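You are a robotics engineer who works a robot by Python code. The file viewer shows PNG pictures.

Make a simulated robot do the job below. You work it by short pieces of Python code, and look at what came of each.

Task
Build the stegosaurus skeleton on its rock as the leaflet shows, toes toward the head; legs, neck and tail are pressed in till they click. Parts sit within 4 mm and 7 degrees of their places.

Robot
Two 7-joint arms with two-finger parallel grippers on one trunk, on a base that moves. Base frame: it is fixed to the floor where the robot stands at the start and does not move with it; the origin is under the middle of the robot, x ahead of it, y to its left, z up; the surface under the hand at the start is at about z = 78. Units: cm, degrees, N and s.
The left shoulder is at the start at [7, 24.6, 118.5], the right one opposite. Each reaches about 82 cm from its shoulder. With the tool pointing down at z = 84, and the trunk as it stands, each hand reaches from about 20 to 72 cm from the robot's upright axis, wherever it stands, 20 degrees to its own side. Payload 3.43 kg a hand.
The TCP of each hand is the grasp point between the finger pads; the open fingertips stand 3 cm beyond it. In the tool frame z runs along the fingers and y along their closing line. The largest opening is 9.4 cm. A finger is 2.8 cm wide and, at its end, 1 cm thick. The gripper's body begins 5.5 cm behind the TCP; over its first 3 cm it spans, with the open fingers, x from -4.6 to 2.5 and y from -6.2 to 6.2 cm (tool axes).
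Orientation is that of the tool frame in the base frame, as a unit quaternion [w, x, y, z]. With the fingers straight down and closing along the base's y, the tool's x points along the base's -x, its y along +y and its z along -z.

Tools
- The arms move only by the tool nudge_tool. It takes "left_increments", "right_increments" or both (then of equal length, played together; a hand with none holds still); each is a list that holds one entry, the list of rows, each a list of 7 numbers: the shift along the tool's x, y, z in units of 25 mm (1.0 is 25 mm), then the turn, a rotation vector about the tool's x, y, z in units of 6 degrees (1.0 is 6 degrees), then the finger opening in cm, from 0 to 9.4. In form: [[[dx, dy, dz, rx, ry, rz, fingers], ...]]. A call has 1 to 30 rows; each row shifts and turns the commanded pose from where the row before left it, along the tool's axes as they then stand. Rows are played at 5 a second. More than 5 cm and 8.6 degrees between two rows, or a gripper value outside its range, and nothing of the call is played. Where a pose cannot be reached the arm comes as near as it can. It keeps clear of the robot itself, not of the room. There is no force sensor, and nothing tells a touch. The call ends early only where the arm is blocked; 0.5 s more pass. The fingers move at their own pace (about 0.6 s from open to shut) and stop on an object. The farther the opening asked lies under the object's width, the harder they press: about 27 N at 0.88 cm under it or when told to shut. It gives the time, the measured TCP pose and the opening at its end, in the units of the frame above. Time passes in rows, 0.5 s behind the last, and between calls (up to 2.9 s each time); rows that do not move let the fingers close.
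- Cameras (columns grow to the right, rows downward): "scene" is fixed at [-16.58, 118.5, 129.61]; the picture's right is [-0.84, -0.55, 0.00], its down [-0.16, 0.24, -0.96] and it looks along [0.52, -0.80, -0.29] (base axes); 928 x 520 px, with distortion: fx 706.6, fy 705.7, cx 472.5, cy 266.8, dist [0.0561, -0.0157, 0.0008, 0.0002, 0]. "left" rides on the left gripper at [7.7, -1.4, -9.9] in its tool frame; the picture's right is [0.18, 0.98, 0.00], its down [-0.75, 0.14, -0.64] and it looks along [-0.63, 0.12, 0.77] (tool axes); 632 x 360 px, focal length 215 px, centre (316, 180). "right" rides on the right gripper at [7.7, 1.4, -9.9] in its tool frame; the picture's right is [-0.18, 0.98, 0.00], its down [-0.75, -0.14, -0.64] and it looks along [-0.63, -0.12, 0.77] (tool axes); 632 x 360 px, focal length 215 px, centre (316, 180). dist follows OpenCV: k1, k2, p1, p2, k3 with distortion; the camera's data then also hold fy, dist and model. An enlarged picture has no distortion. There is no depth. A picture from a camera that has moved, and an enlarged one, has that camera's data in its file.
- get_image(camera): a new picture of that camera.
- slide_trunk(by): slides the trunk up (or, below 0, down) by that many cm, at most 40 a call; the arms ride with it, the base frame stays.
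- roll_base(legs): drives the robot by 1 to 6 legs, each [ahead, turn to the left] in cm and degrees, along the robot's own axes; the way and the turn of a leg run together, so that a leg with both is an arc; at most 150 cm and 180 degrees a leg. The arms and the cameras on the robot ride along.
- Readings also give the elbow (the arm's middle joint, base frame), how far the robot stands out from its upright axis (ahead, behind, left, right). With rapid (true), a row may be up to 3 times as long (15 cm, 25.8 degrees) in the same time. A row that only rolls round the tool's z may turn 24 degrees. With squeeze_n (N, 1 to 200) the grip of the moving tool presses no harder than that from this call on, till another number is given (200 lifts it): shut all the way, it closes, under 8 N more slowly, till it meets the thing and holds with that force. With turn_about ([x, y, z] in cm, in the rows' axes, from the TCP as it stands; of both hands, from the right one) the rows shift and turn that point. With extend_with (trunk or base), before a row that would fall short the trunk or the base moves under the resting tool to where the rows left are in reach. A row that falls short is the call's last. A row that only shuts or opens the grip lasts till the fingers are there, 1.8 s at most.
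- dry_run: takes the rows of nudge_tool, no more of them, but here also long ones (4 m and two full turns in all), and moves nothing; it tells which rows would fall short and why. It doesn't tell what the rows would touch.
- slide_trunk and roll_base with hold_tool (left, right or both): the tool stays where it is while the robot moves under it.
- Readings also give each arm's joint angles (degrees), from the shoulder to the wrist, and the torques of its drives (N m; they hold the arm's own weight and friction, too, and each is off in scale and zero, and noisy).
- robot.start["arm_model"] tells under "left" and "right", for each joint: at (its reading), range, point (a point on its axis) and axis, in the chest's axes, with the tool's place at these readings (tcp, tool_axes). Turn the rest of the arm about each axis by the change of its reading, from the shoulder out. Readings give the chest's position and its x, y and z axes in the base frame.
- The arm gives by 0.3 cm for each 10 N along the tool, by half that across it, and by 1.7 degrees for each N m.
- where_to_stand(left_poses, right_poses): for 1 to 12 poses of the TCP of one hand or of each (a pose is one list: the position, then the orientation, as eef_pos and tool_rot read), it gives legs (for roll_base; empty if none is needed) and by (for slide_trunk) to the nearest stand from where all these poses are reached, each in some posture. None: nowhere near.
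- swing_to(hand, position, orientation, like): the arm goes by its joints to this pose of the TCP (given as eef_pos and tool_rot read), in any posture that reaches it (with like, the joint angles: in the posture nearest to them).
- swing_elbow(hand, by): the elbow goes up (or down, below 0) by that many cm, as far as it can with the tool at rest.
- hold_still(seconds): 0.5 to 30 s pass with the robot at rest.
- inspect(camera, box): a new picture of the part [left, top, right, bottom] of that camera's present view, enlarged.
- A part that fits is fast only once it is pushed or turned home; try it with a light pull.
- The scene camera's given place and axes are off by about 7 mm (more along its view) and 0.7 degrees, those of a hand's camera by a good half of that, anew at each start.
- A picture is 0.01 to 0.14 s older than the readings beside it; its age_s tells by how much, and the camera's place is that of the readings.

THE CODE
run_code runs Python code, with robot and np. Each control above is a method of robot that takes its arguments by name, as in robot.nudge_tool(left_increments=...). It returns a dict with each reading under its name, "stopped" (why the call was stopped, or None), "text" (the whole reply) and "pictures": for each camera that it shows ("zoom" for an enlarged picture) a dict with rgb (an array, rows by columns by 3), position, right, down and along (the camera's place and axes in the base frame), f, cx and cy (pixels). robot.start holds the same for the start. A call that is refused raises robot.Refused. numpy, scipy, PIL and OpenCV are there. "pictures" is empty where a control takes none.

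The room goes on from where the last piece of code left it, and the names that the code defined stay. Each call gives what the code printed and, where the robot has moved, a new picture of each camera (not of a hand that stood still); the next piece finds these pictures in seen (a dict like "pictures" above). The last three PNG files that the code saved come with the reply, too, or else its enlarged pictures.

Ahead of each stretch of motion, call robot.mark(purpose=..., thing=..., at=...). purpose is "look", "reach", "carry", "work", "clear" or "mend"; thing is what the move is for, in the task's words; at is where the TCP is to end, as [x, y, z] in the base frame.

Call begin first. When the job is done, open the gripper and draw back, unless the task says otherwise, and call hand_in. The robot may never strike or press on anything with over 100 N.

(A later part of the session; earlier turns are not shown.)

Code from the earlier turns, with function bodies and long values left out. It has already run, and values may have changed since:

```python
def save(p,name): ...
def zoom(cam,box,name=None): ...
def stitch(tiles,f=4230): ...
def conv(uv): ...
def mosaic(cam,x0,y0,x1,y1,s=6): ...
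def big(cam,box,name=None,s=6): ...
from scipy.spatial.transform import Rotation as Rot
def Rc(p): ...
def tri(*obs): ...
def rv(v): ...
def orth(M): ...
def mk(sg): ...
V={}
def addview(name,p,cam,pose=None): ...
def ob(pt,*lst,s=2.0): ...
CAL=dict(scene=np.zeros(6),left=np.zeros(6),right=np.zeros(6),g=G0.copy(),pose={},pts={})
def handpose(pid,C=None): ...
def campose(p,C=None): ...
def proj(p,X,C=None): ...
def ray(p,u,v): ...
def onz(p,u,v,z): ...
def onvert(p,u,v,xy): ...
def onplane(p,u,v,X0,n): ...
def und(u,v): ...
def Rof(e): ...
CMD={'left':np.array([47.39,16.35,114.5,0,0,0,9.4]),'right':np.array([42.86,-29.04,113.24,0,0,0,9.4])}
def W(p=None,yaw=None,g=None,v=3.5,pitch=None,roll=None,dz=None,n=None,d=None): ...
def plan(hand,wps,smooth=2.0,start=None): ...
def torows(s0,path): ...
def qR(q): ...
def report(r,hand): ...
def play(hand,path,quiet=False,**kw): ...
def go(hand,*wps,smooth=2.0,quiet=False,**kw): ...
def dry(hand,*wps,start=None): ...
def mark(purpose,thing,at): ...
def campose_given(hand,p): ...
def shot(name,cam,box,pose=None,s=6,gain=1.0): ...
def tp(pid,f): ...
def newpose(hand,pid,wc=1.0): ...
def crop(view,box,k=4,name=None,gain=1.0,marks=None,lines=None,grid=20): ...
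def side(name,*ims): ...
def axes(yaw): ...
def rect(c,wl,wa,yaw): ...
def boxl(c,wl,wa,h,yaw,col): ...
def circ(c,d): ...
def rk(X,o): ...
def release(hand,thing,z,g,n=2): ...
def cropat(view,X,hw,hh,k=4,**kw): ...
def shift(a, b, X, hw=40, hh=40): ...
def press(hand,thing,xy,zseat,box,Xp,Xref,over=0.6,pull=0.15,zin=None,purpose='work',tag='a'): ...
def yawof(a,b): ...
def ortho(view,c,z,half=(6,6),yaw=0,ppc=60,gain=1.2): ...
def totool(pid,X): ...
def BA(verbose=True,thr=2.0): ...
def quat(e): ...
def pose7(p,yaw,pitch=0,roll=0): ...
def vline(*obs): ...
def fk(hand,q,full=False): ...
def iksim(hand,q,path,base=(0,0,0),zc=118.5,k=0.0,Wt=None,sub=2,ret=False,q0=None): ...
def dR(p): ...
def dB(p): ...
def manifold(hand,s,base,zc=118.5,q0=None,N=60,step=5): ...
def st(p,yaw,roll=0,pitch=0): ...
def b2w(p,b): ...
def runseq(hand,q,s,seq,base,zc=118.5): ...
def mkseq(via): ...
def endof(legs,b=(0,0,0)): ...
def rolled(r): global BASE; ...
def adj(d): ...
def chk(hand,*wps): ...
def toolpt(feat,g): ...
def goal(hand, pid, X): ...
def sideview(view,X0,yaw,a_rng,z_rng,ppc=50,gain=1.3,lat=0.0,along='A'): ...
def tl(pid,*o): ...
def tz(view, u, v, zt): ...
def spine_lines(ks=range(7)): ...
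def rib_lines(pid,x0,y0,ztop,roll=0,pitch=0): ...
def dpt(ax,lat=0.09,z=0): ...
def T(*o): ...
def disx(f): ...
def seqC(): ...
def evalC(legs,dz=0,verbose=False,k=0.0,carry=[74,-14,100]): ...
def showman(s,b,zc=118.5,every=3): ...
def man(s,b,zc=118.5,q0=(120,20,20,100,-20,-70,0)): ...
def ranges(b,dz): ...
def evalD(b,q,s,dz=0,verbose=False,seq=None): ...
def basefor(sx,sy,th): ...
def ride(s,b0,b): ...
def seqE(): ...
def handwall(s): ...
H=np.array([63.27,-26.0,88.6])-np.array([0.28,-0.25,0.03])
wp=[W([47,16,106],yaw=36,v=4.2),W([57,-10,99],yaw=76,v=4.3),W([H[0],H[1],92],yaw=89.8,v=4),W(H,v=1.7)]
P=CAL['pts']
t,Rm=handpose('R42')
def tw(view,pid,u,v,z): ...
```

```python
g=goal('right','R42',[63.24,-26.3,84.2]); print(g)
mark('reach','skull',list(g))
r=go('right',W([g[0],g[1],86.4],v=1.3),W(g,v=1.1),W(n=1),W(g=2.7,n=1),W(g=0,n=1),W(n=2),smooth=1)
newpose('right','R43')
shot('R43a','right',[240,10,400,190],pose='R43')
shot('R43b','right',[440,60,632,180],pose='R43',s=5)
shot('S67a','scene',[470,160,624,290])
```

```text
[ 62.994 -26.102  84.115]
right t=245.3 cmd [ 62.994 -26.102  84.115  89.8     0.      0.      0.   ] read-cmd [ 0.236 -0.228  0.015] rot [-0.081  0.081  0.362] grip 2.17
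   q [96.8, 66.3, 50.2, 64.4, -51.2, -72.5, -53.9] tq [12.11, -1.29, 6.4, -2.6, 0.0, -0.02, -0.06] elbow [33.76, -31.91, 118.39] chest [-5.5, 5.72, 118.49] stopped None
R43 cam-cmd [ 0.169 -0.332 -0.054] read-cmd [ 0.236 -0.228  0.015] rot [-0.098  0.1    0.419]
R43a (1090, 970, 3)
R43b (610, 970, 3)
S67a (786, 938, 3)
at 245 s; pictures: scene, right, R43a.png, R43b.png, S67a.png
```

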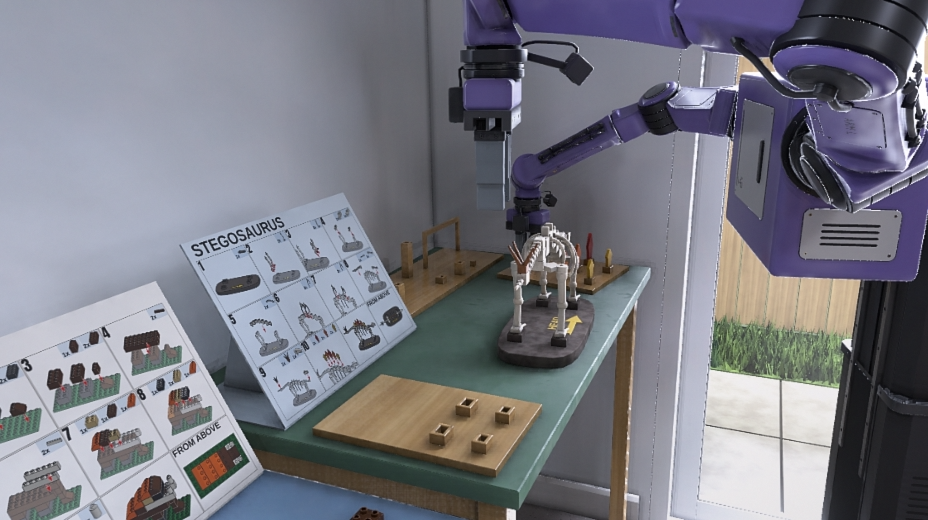

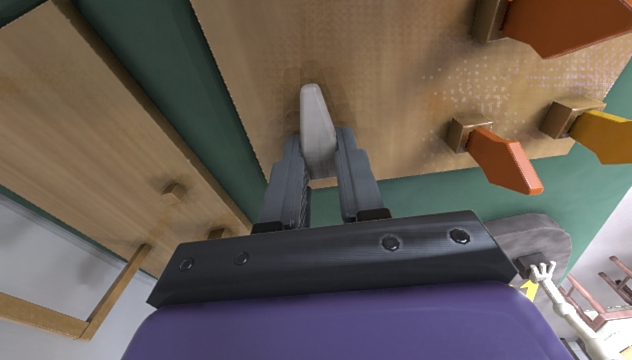

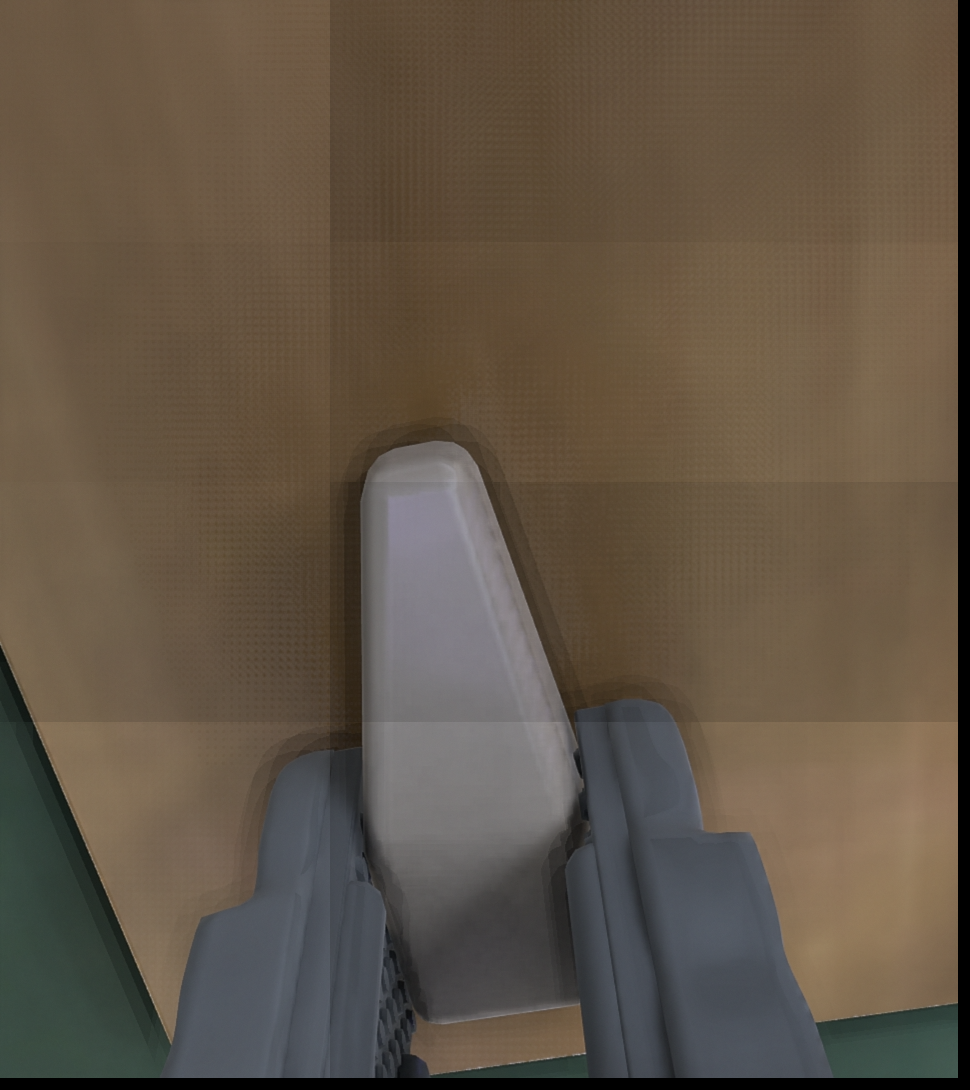

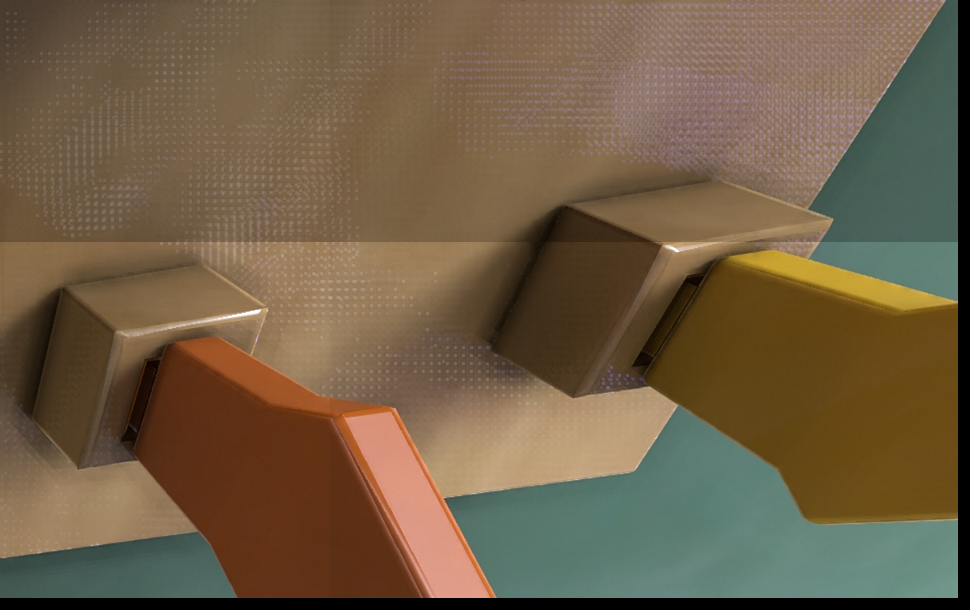

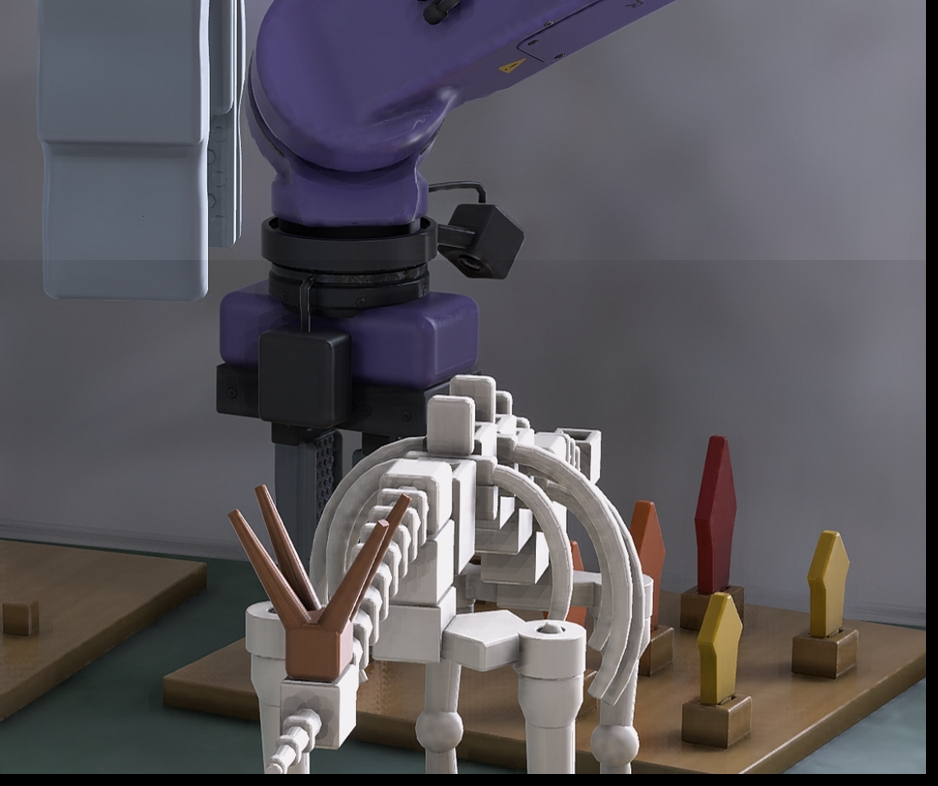

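```python
for k,uv in zip(['b1','b3','b4'],[(232,394),(366,410),(406,414)]): ob('T:R43:'+k,('S67a',)+uv)
ob('T2b',('R43b',636,470))
ob('so1',('R42b',189,166),('R43b',197,264)); ob('sy1',('R42b',699,73),('R43b',717,181)); ob('sy2',('R42b',785,100),('R43b',833,218)); ob('so2',('R42b',243,198),('R43b',267,308))
BA(verbose=False);P=CAL['pts']; t,Rm=handpose('R43'); print(t,t-CMD['right'][:3],P['so1'],P['so2'],P['sy1'],P['sy2'])
pegS=totool('R43',[63.25,-25.95,80.75]); print('peg in tool',pegS)
print('snout',tz('R43a',362,490,2.38),tz('R43a',478,470,2.38),'rear',tz('R43a',505,1014,1.17))
nS=P['nS'].copy(); print(nS)
OFF=np.array([0.24,-0.21,0.05])
Rd=Rof([105.96,0,0]); H=nS-Rd@np.array([pegS[0],0,0])-OFF; H[2]=99.2
mark('carry','skull',[H[0],H[1],97.2])
wp=[W(dz=2.0,v=1.0),W([57.5,-20,96],yaw=97,v=4),W([H[0]+2.2,H[1]-0.3,100.6],yaw=105.96,v=3.5),W(H,v=1.0)]
chk('right',*wp)
r=go('right',*wp)
newpose('right','R44')
shot('R44a','right',[230,10,410,200],pose='R44')
shot('S68a','scene',[490,150,644,290])
```

```text
out ('L1a', 'hipc', 745, 483, 2.0) [3.754 1.421]
  out ('L11b', 'pFN', 208, 94, 2.0) [0.713 4.237]
  out ('R2b', 'pHN', 608, 290, 2.0) [-0.216 -4.435]
  out ('R9a', 'd3', 406, 524, 2.0) [ 1.648 -4.025]
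  out ('R13a', 'pFF', 123, 35, 2.0) [ 1.343 -4.877]
  out ('S60a', 'nS', 520, 613, 2.0) [-4.035 -0.2  ]
  out ('R40b', 'pHN', 683, 103, 2.0) [-0.17   7.082]
[ 63.184 -26.28   84.145] [ 0.19  -0.178  0.03 ] [ 51.572 -25.808  78.773] [ 51.701 -25.942  80.519] [ 44.757 -25.74   78.686] [ 45.113 -25.932  80.497]
peg in tool [-0.336 -0.074  3.395]
snout [ 4.217 -0.466  2.38 ] [4.194 0.607 2.38 ] rear [-1.161 -0.054  1.17 ]
[ 46.397 -12.184  93.896]
   path [ 126.   88.   53.  122.  -55. -108.  -14.] minmargin [ 43.  59.  94.  22. 107.  56. 119.] elbow [ 26. -39. 119.] wall 14.5 zmin 118.0 err 0.0
right t=248.5 cmd [ 46.249 -12.297  99.2   105.96    0.      0.      0.   ] read-cmd [ 0.291 -0.223  0.14 ] rot [-0.022  0.16   0.048] grip 2.17
   q [124.4, 88.4, 54.5, 121.9, -55.3, -107.5, -14.7] tq [7.55, -4.57, 8.29, -0.12, -0.04, -0.01, 0.0] elbow [25.67, -38.89, 119.14] chest [-5.52, 5.69, 118.7] stopped None
R44 cam-cmd [ 0.131 -0.283  0.091] read-cmd [ 0.291 -0.223  0.14 ] rot [0.051 0.227 0.015]
R44a (1150, 1090, 3)
S68a (846, 938, 3)
at 249 s; pictures: scene, right, R44a.png, S68a.png
```

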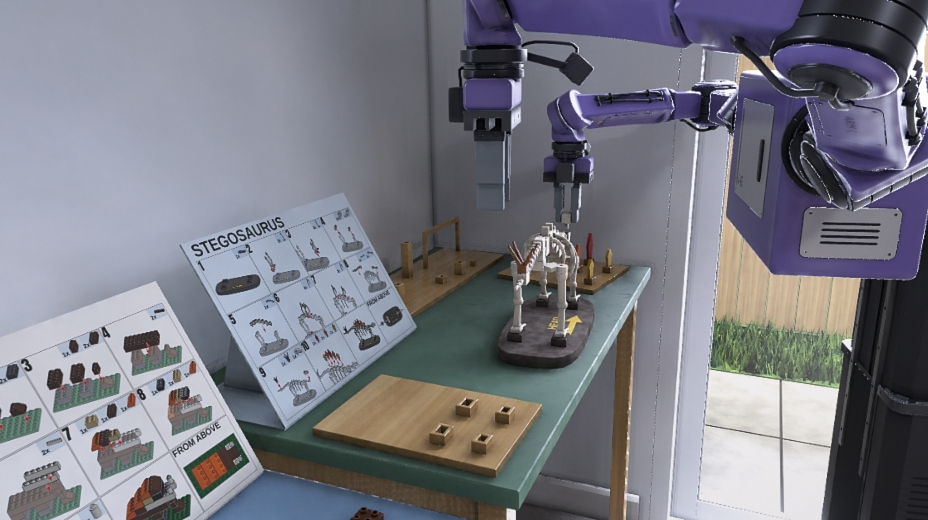

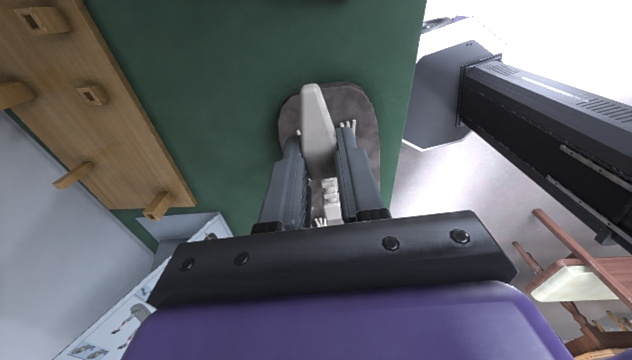

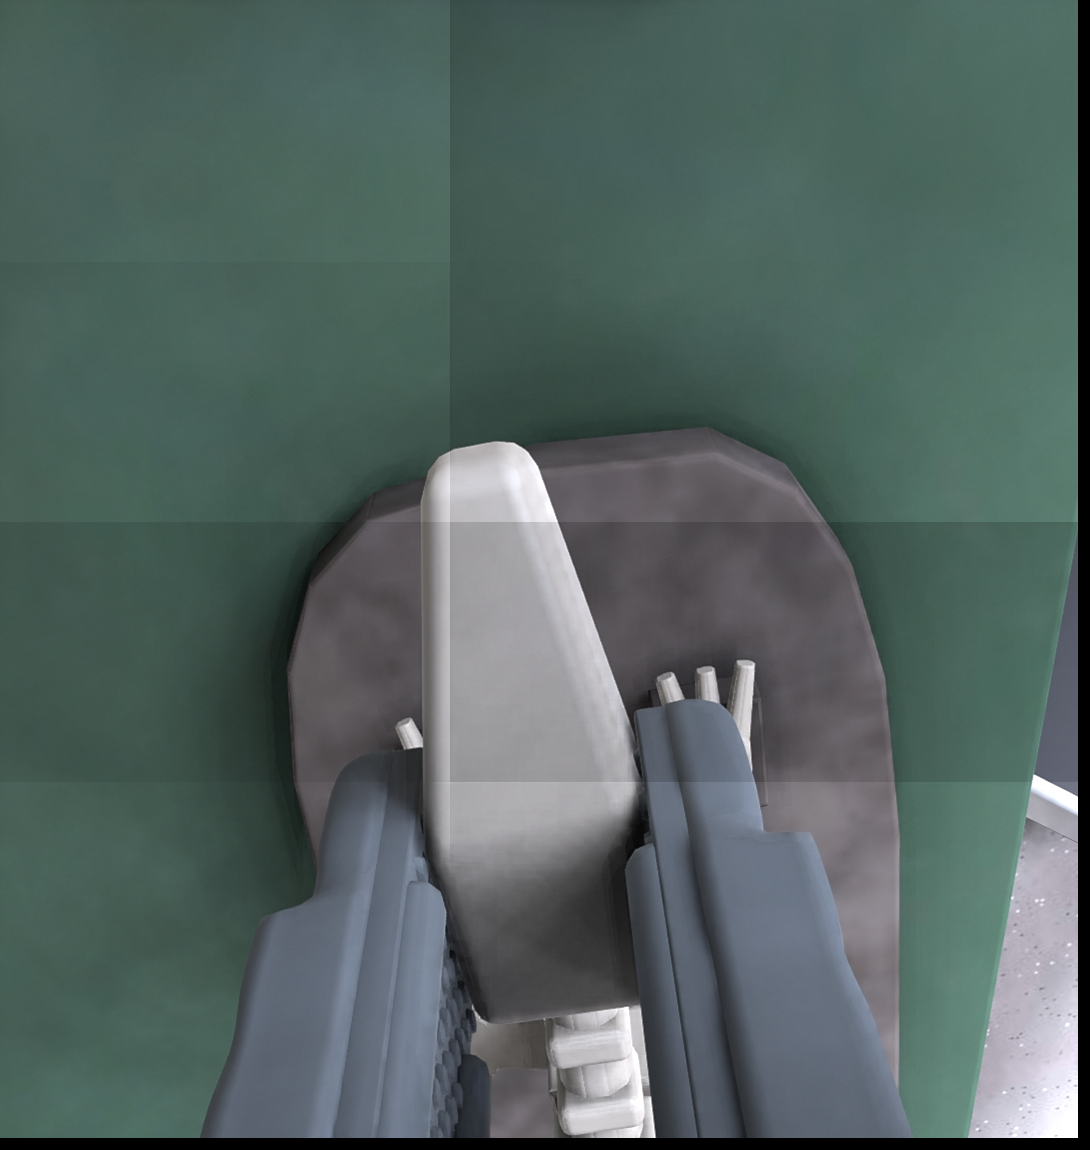

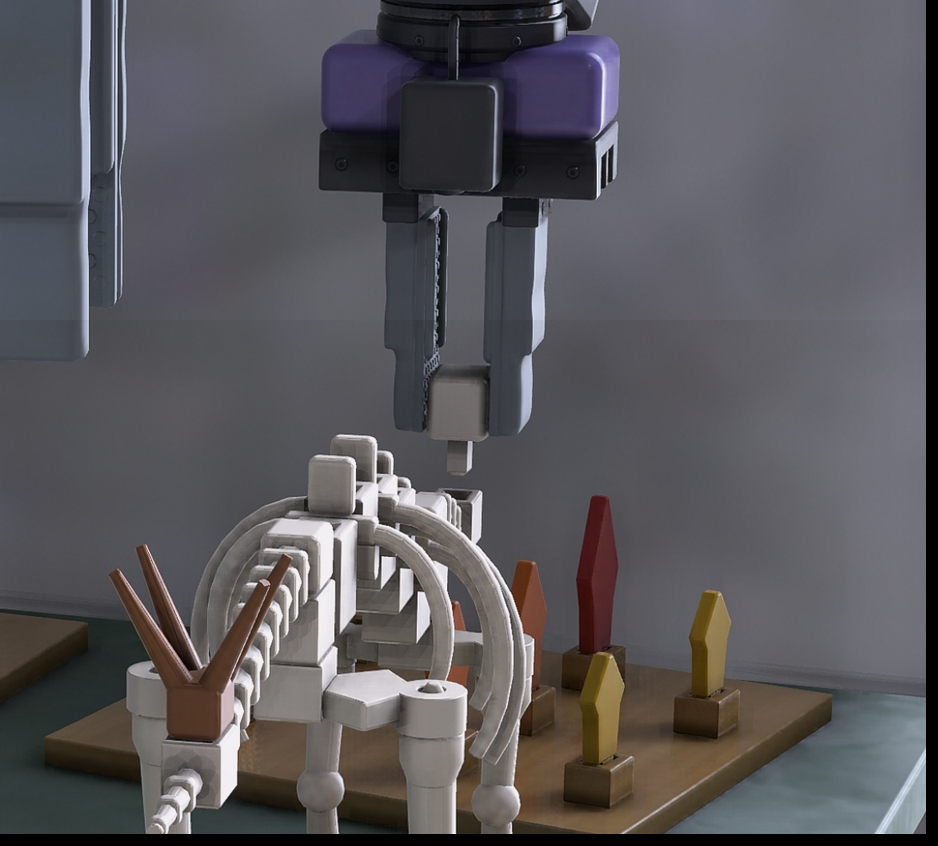

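```python
for k,uv in zip(['b1','b2','b3','b4'],[(342,164),(393,166),(520,170),(573,172)]): ob('T:R44:'+k,('S68a',)+uv)
ob('toe1',('R36a',622,329),('R32a',629,369),('R33a',639,384),('R44a',666,678))
ob('toe2',('R36a',663,322),('R32a',677,361),('R33a',690,374),('R44a',706,671))
ob('toe3',('R36a',707,314),('R32a',726,351),('R33a',744,365),('R44a',744,664))
ob('toe4',('R36a',339,391),('R32a',315,437),('R33a',301,456),('R44a',404,724))
BA(verbose=False);P=CAL['pts']; t,Rm=handpose('R44'); print(t,t-CMD['right'][:3], [P['toe%d'%i] for i in (1,2,3,4)])
print('nS',P['nS'],totool('R44',P['nS']))
crop('S68a',[415,410,505,550],k=8,name='c1',grid=10)
crop('R44a',[520,990,680,1140],k=5,name='c2',grid=10)
crop('R36a',[340,0,560,440],k=3,name='c3',grid=20)
```

```text
out ('L1a', 'hipc', 745, 483, 2.0) [3.753 1.423]
  out ('L11b', 'pFN', 208, 94, 2.0) [0.718 4.248]
  out ('R2b', 'pHN', 608, 290, 2.0) [-0.221 -4.436]
  out ('R9a', 'd3', 406, 524, 2.0) [ 1.649 -4.017]
  out ('R13a', 'pFF', 123, 35, 2.0) [ 1.346 -4.877]
  out ('S60a', 'nS', 520, 613, 2.0) [-4.08  -0.201]
  out ('R40b', 'pHN', 683, 103, 2.0) [-0.165  7.08 ]
[ 46.363 -12.492  99.315] [ 0.114 -0.195  0.115] [array([42.975, -8.142, 82.216]), array([42.121, -8.337, 82.106]), array([41.246, -8.549, 82.03 ]), array([48.718, -6.463, 82.153])]
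nS [ 46.401 -12.182  93.895] [-0.277 -0.14   5.42 ]
at 249 s; pictures: c1.png, c2.png, c3.png
```

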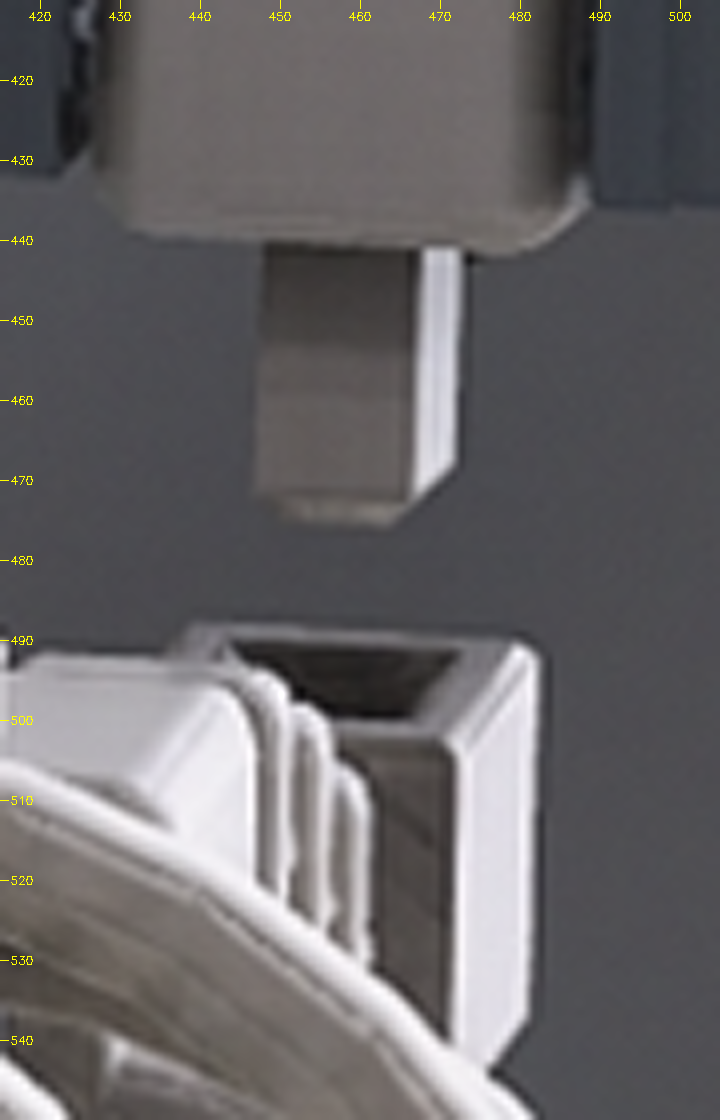

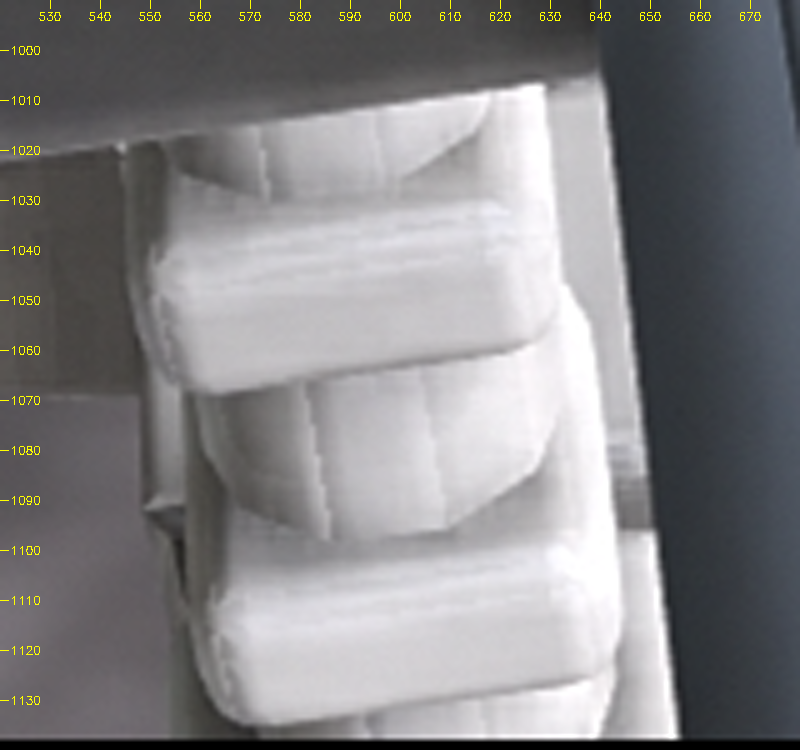

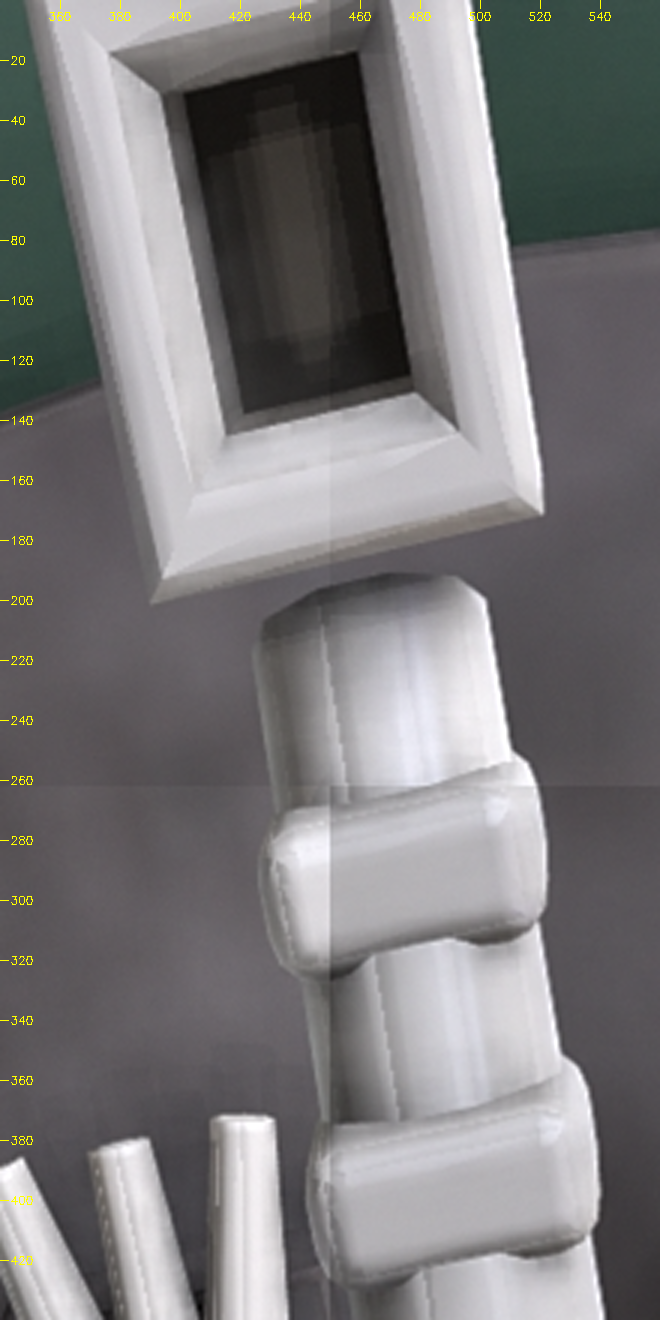

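```python
xy=CMD['right'][:2]+(Rm@np.array([0.05,-0.13,0]))[:2]
zs=CMD['right'][2]-2.08
mark('carry','skull',[xy[0],xy[1],zs])
r=go('right',W([xy[0],xy[1],zs+1.5],v=0.6),W([xy[0],xy[1],zs],v=0.42),smooth=1)
shot('R45a','right',[230,10,410,200])
shot('S69a','scene',[490,150,644,290])
print(shift('S68a','S69a',P['tc1']+np.array([0,0,-1]),20,20), shift('S68a','S69a',dpt(9.6,z=96),20,20))
crop('S69a',[415,410,525,570],k=7,name='c1',grid=10)
```

```text
right t=250.2 cmd [ 46.388 -12.309  97.12  105.96    0.      0.      0.   ] read-cmd [ 0.252 -0.261  0.18 ] rot [-0.022  0.16   0.048] grip 2.17
   q [122.6, 87.9, 52.6, 121.3, -59.1, -103.0, -17.0] tq [7.35, -5.42, 8.1, -0.33, -0.08, -0.11, -0.06] elbow [25.74, -38.88, 119.13] chest [-5.52, 5.69, 118.7] stopped None
R45a (1150, 1090, 3)
S69a (846, 938, 3)
[0.17  0.017 0.997] [ 0.098 -0.031  0.998]
at 250 s; pictures: scene, right, R45a.png, S69a.png, c1.png
```

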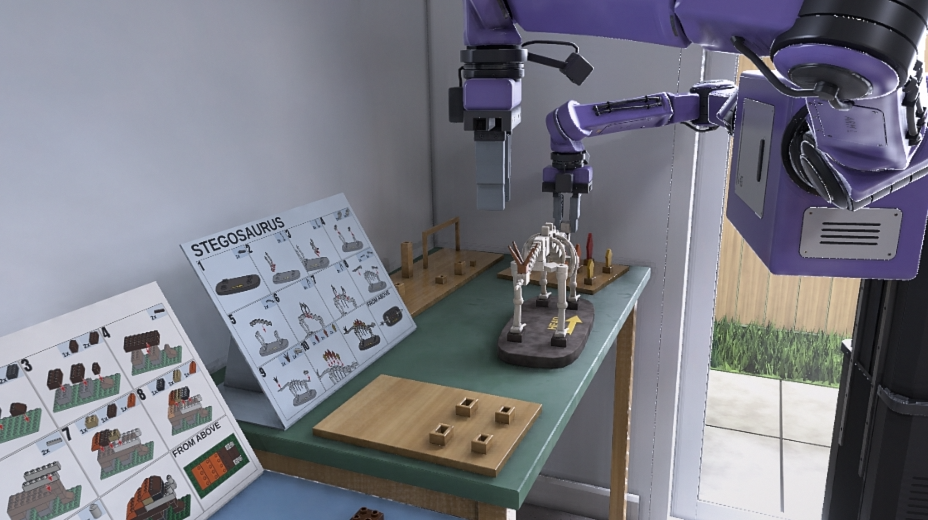

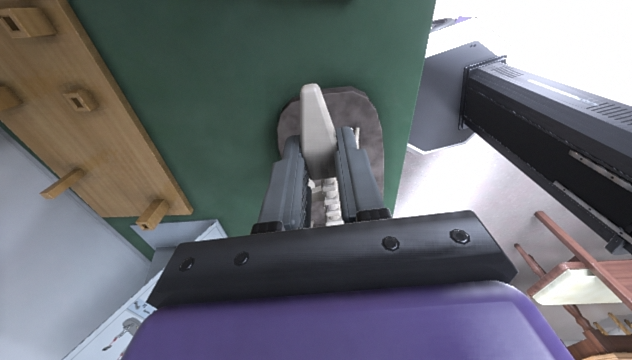

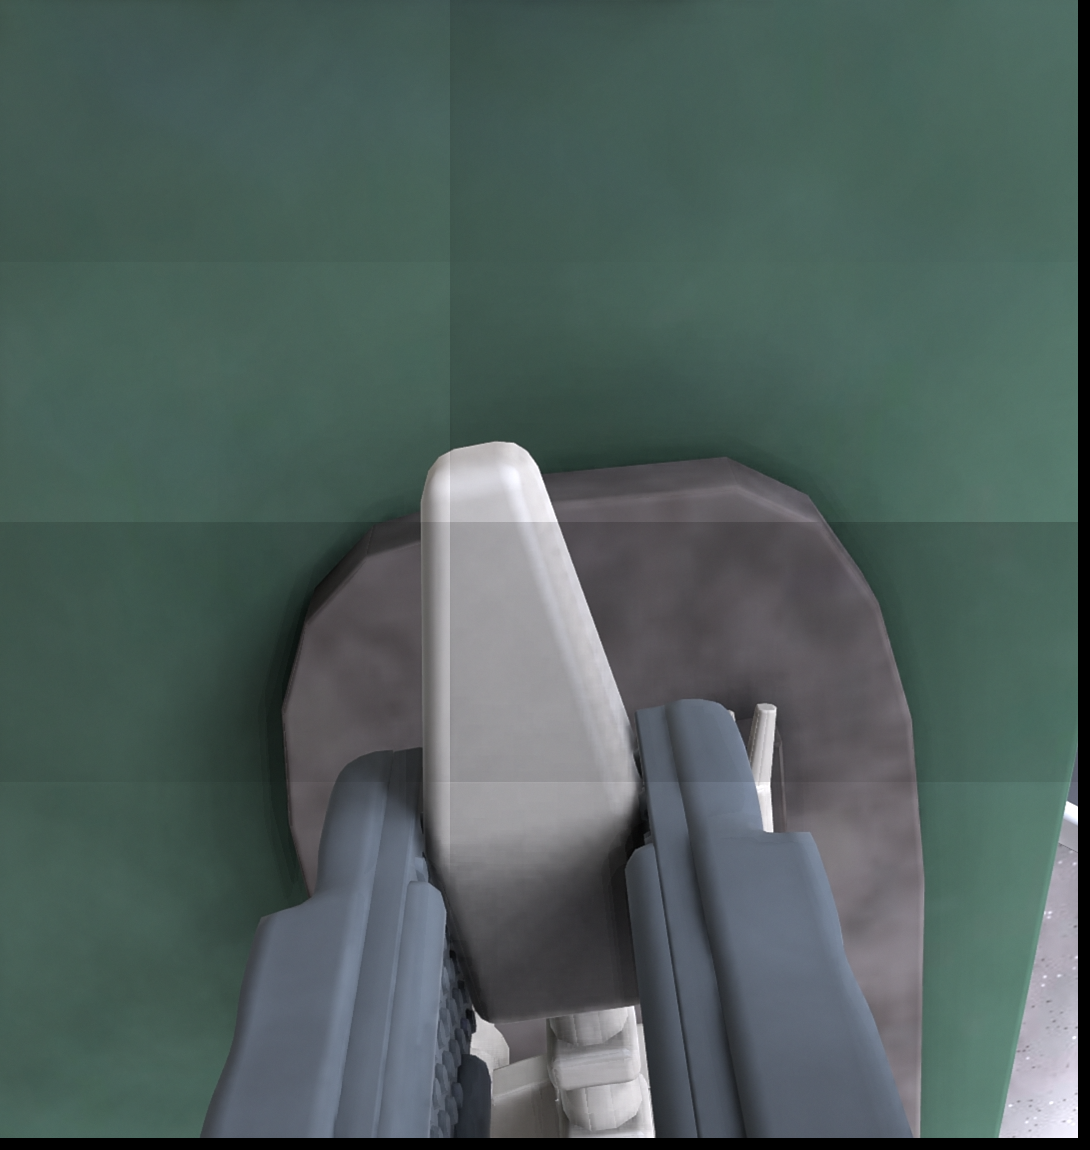

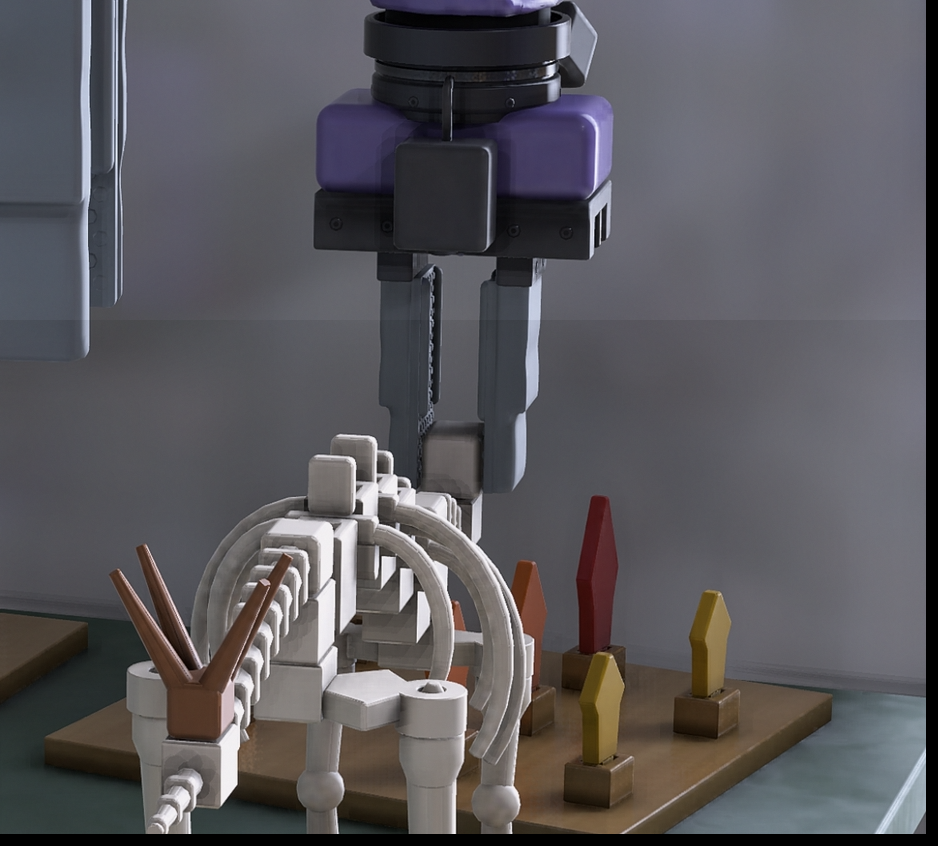

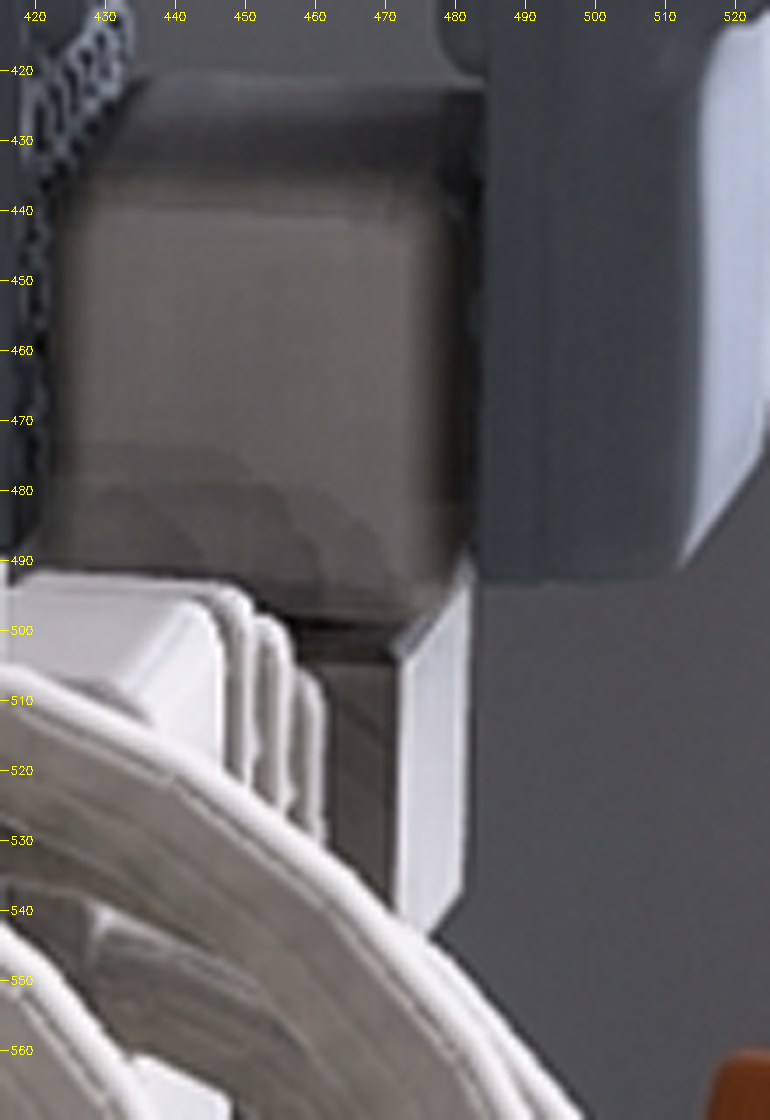

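```python
print(Rof([90,20,0]).round(2))
OFF=np.array([0.22,-0.2,0.05])
PT=18
G=np.array([52.78,-38.89+0.45,86.6])-OFF
wpA=[W([xy[0],xy[1],zs-0.1],n=1),W(g=3.8,n=2),W([xy[0],xy[1],99.3],v=1.5),W([xy[0],xy[1],101.2],v=2.5)]
wpB=[W([50.5,-24,99.5],yaw=97,pitch=12,g=3.0,v=4),W([G[0],G[1]+1.5,92.5],yaw=89.9,pitch=PT,g=2.6,v=3.5),W([G[0],G[1],89.5],v=1.8),W(G,v=1.2)]
chk('right',*(wpA+wpB)); pa=plan('right',wpA+wpB); print(len(pa),np.round([handwall(s) for s in pa],1))
```

```text
[[-0.   -1.   -0.  ]
 [-0.94  0.   -0.34]
 [ 0.34  0.   -0.94]]
   path [121.  97.  40.  92. -84. -93. -37.] minmargin [ 44.  46.  91.  22.  80.  43. 135.] elbow [ 22. -41. 116.] wall 13.3 zmin 115.0 err 0.0
19 [26.3 26.3 26.3 26.3 26.3 25.9 24.1 21.1 17.9 14.9 12.1  9.3  6.6  4.7  3.7  3.3  3.2  3.2  3.2]
at 250 s; pictures: none, as the robot has not moved
```

```python
mark('clear','skull',[xy[0],xy[1],101.2])
r=go('right',*wpA,smooth=1)
shot('S70a','scene',[490,190,644,290])
mark('reach','red plate',list(G))
r=go('right',*wpB)
newpose('right','R46')
shot('R46a','right',[240,60,400,220],pose='R46')
shot('S71a','scene',[510,160,664,290])
```

```text
right t=252.2 cmd [ 46.388 -12.309 101.2   105.96    0.      0.      3.8  ] read-cmd [ 0.082 -0.271  0.03 ] rot [0.229 0.114 0.461] grip 3.85
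   q [126.7, 88.1, 55.6, 121.4, -51.4, -111.3, -13.4] tq [7.27, -5.79, 8.34, -0.62, -0.01, -0.02, -0.08] elbow [25.93, -38.95, 119.51] chest [-5.51, 5.68, 118.7] stopped None
S70a (607, 938, 3)
right t=255.5 cmd [ 52.56 -38.24  86.55  89.9   18.     0.     2.6 ] read-cmd [ 0.33 -0.27  0.19] rot [0.101 0.333 0.129] grip 2.64
   q [121.0, 97.0, 39.9, 90.9, -83.4, -93.1, -37.7] tq [5.59, -7.33, 8.16, -0.21, -0.33, -0.19, -0.12] elbow [22.36, -40.81, 115.95] chest [-5.52, 5.67, 118.7] stopped None
R46 cam-cmd [ 0.272 -0.387  0.084] read-cmd [ 0.33 -0.27  0.19] rot [0.111 0.373 0.203]
R46a (970, 970, 3)
S71a (786, 938, 3)
at 255 s; pictures: scene, right, S70a.png, R46a.png, S71a.png
```

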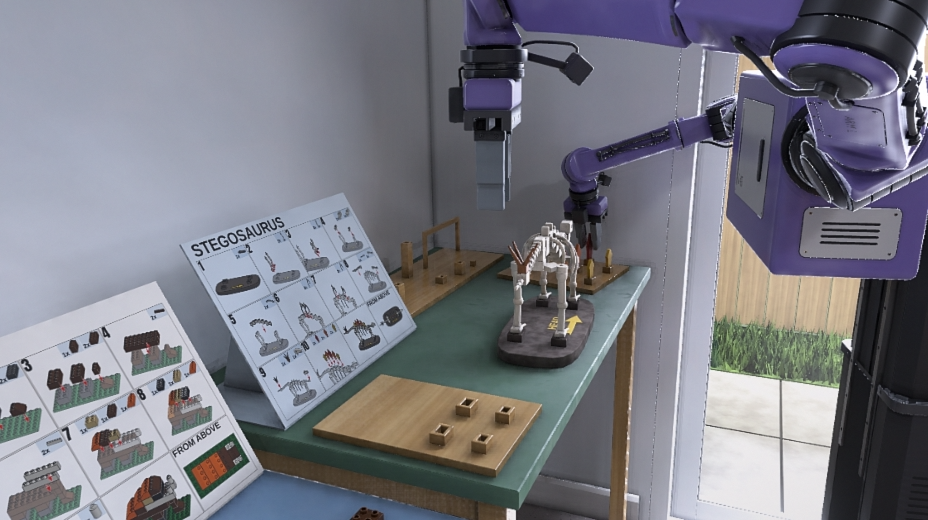

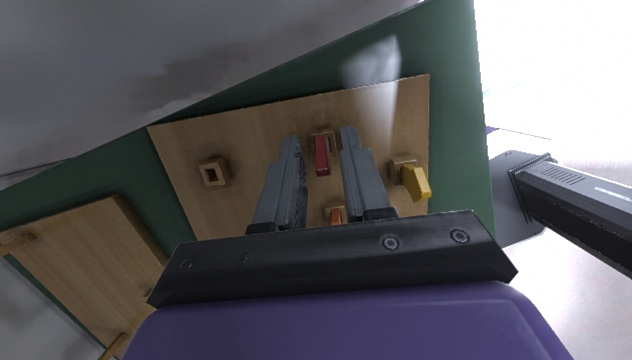

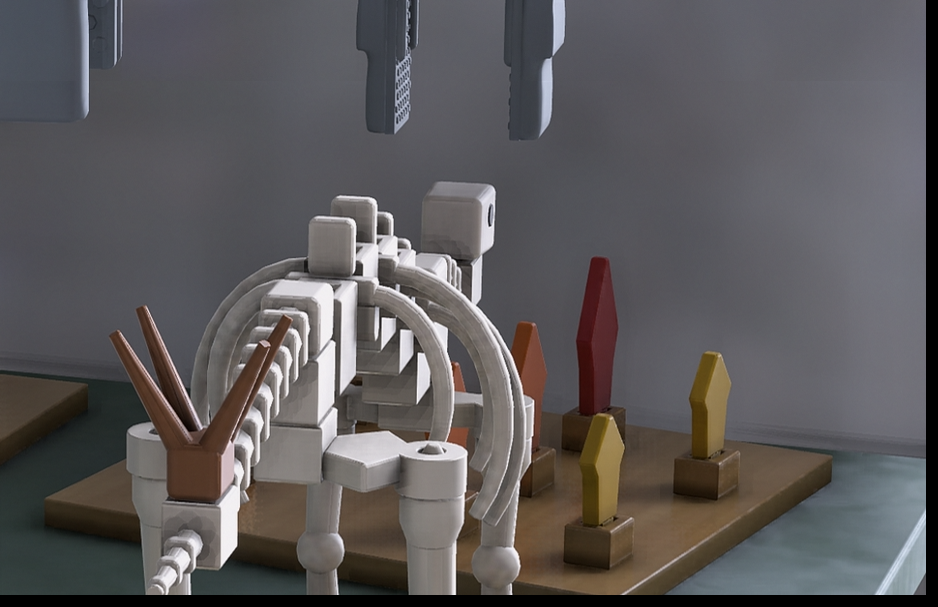

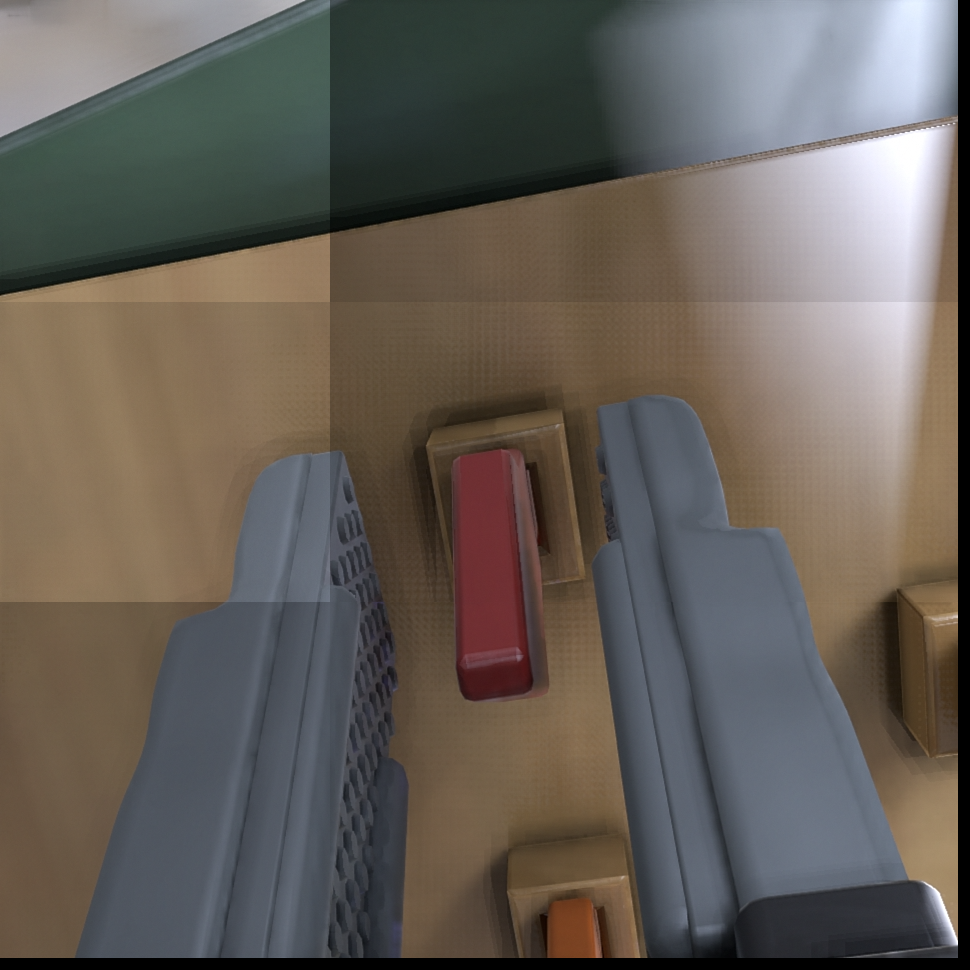

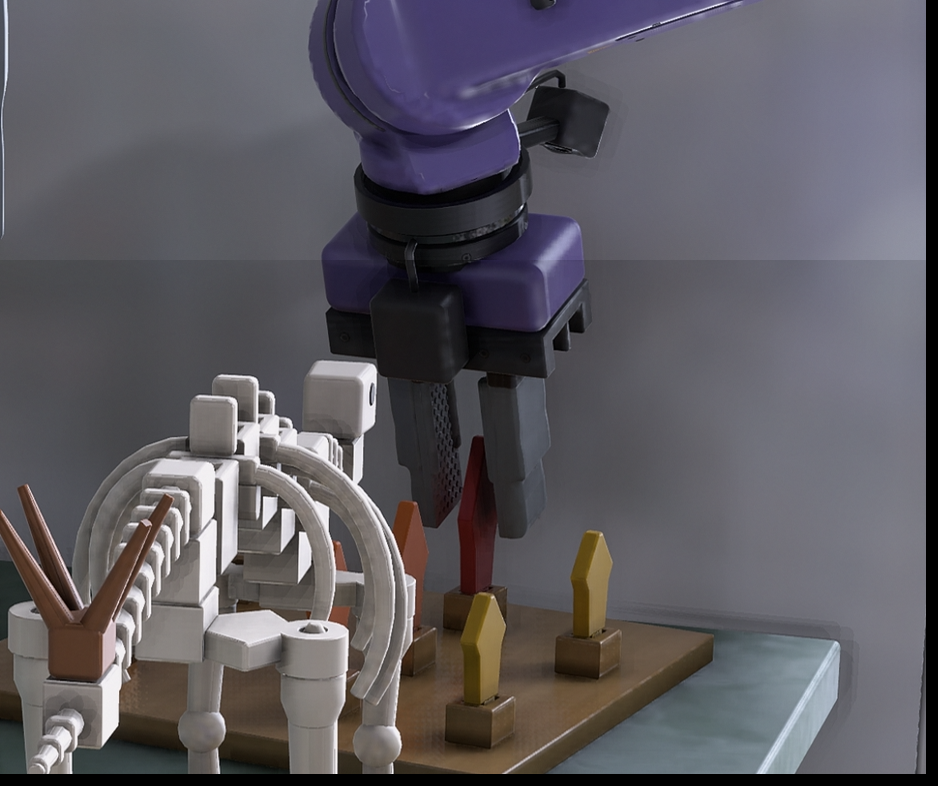

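```python
ob('red',('R46a',494,676),('S71a',481,437))
for k,uv in zip(['b1','b3','b4'],[(345,338),(485,355),(528,360)]): ob('T:R46:'+k,('S71a',)+uv)
BA(verbose=False);P=CAL['pts']; t,Rm=handpose('R46'); print(t,t-CMD['right'][:3],P['red'],totool('R46',P['red']))
for nm,u,v,z in [('wL',453,463,83.9),('wR',522,453,83.9),('tL',457,668,87.3),('tR',530,660,87.3),('s1',427,447,80.7),('s2',564,423,80.7),('s3',584,579,80.7)]:
    print(nm,*tw('R46a','R46',u,v,z))
```

```text
out ('L1a', 'hipc', 745, 483, 2.0) [3.747 1.428]
  out ('L11b', 'pFN', 208, 94, 2.0) [0.715 4.253]
  out ('R2b', 'pHN', 608, 290, 2.0) [-0.222 -4.436]
  out ('R9a', 'd3', 406, 524, 2.0) [ 1.653 -4.015]
  out ('R13a', 'pFF', 123, 35, 2.0) [ 1.349 -4.877]
  out ('S60a', 'nS', 520, 613, 2.0) [-4.105 -0.201]
  out ('R40b', 'pHN', 683, 103, 2.0) [-0.148  7.088]
[ 52.769 -38.449  86.62 ] [ 0.209 -0.209  0.07 ] [ 52.683 -38.92   87.299] [ 0.657  0.091 -0.501]
wL [ 53.01 -40.28  83.9 ] [ 0.91 -0.25  3.15]
wR [ 52.23 -40.27  83.9 ] [0.89 0.53 3.15]
tL [ 53.   -39.05  87.3 ] [ 0.78 -0.22 -0.46]
tR [ 52.33 -39.03  87.3 ] [ 0.76  0.44 -0.47]
s1 [ 53.6  -39.98  80.7 ] [-0.36 -0.87  6.1 ]
s2 [ 51.72 -39.99  80.7 ] [-0.35  1.02  6.11]
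s3 [ 51.75 -37.8   80.7 ] [-2.44  0.98  5.44]
at 255 s; pictures: none, as the robot has not moved
```

```python
g=CMD['right'][:3]+Rm@np.array([0,0.11,0])
r=go('right',W(g,g=1.3,n=2),W(g=0,n=1),W(n=2),smooth=1)
newpose('right','R47')
shot('R47a','right',[240,60,400,220],pose='R47')
shot('S72a','scene',[510,160,664,290])
```

```text
right t=256.8 cmd [ 52.45  -38.24   86.551  89.9    18.      0.      0.   ] read-cmd [ 0.33  -0.35   0.189] rot [0.101 0.358 0.289] grip 0.6
   q [121.0, 97.3, 40.1, 91.1, -83.5, -93.4, -37.7] tq [5.75, -7.54, 8.66, -0.18, -0.28, -0.14, -0.09] elbow [22.17, -40.77, 116.0] chest [-5.52, 5.67, 118.7] stopped None
R47 cam-cmd [ 0.324 -0.474  0.121] read-cmd [ 0.33  -0.35   0.189] rot [0.089 0.364 0.328]
R47a (970, 970, 3)
S72a (786, 938, 3)
at 257 s; pictures: scene, right, R47a.png, S72a.png
```

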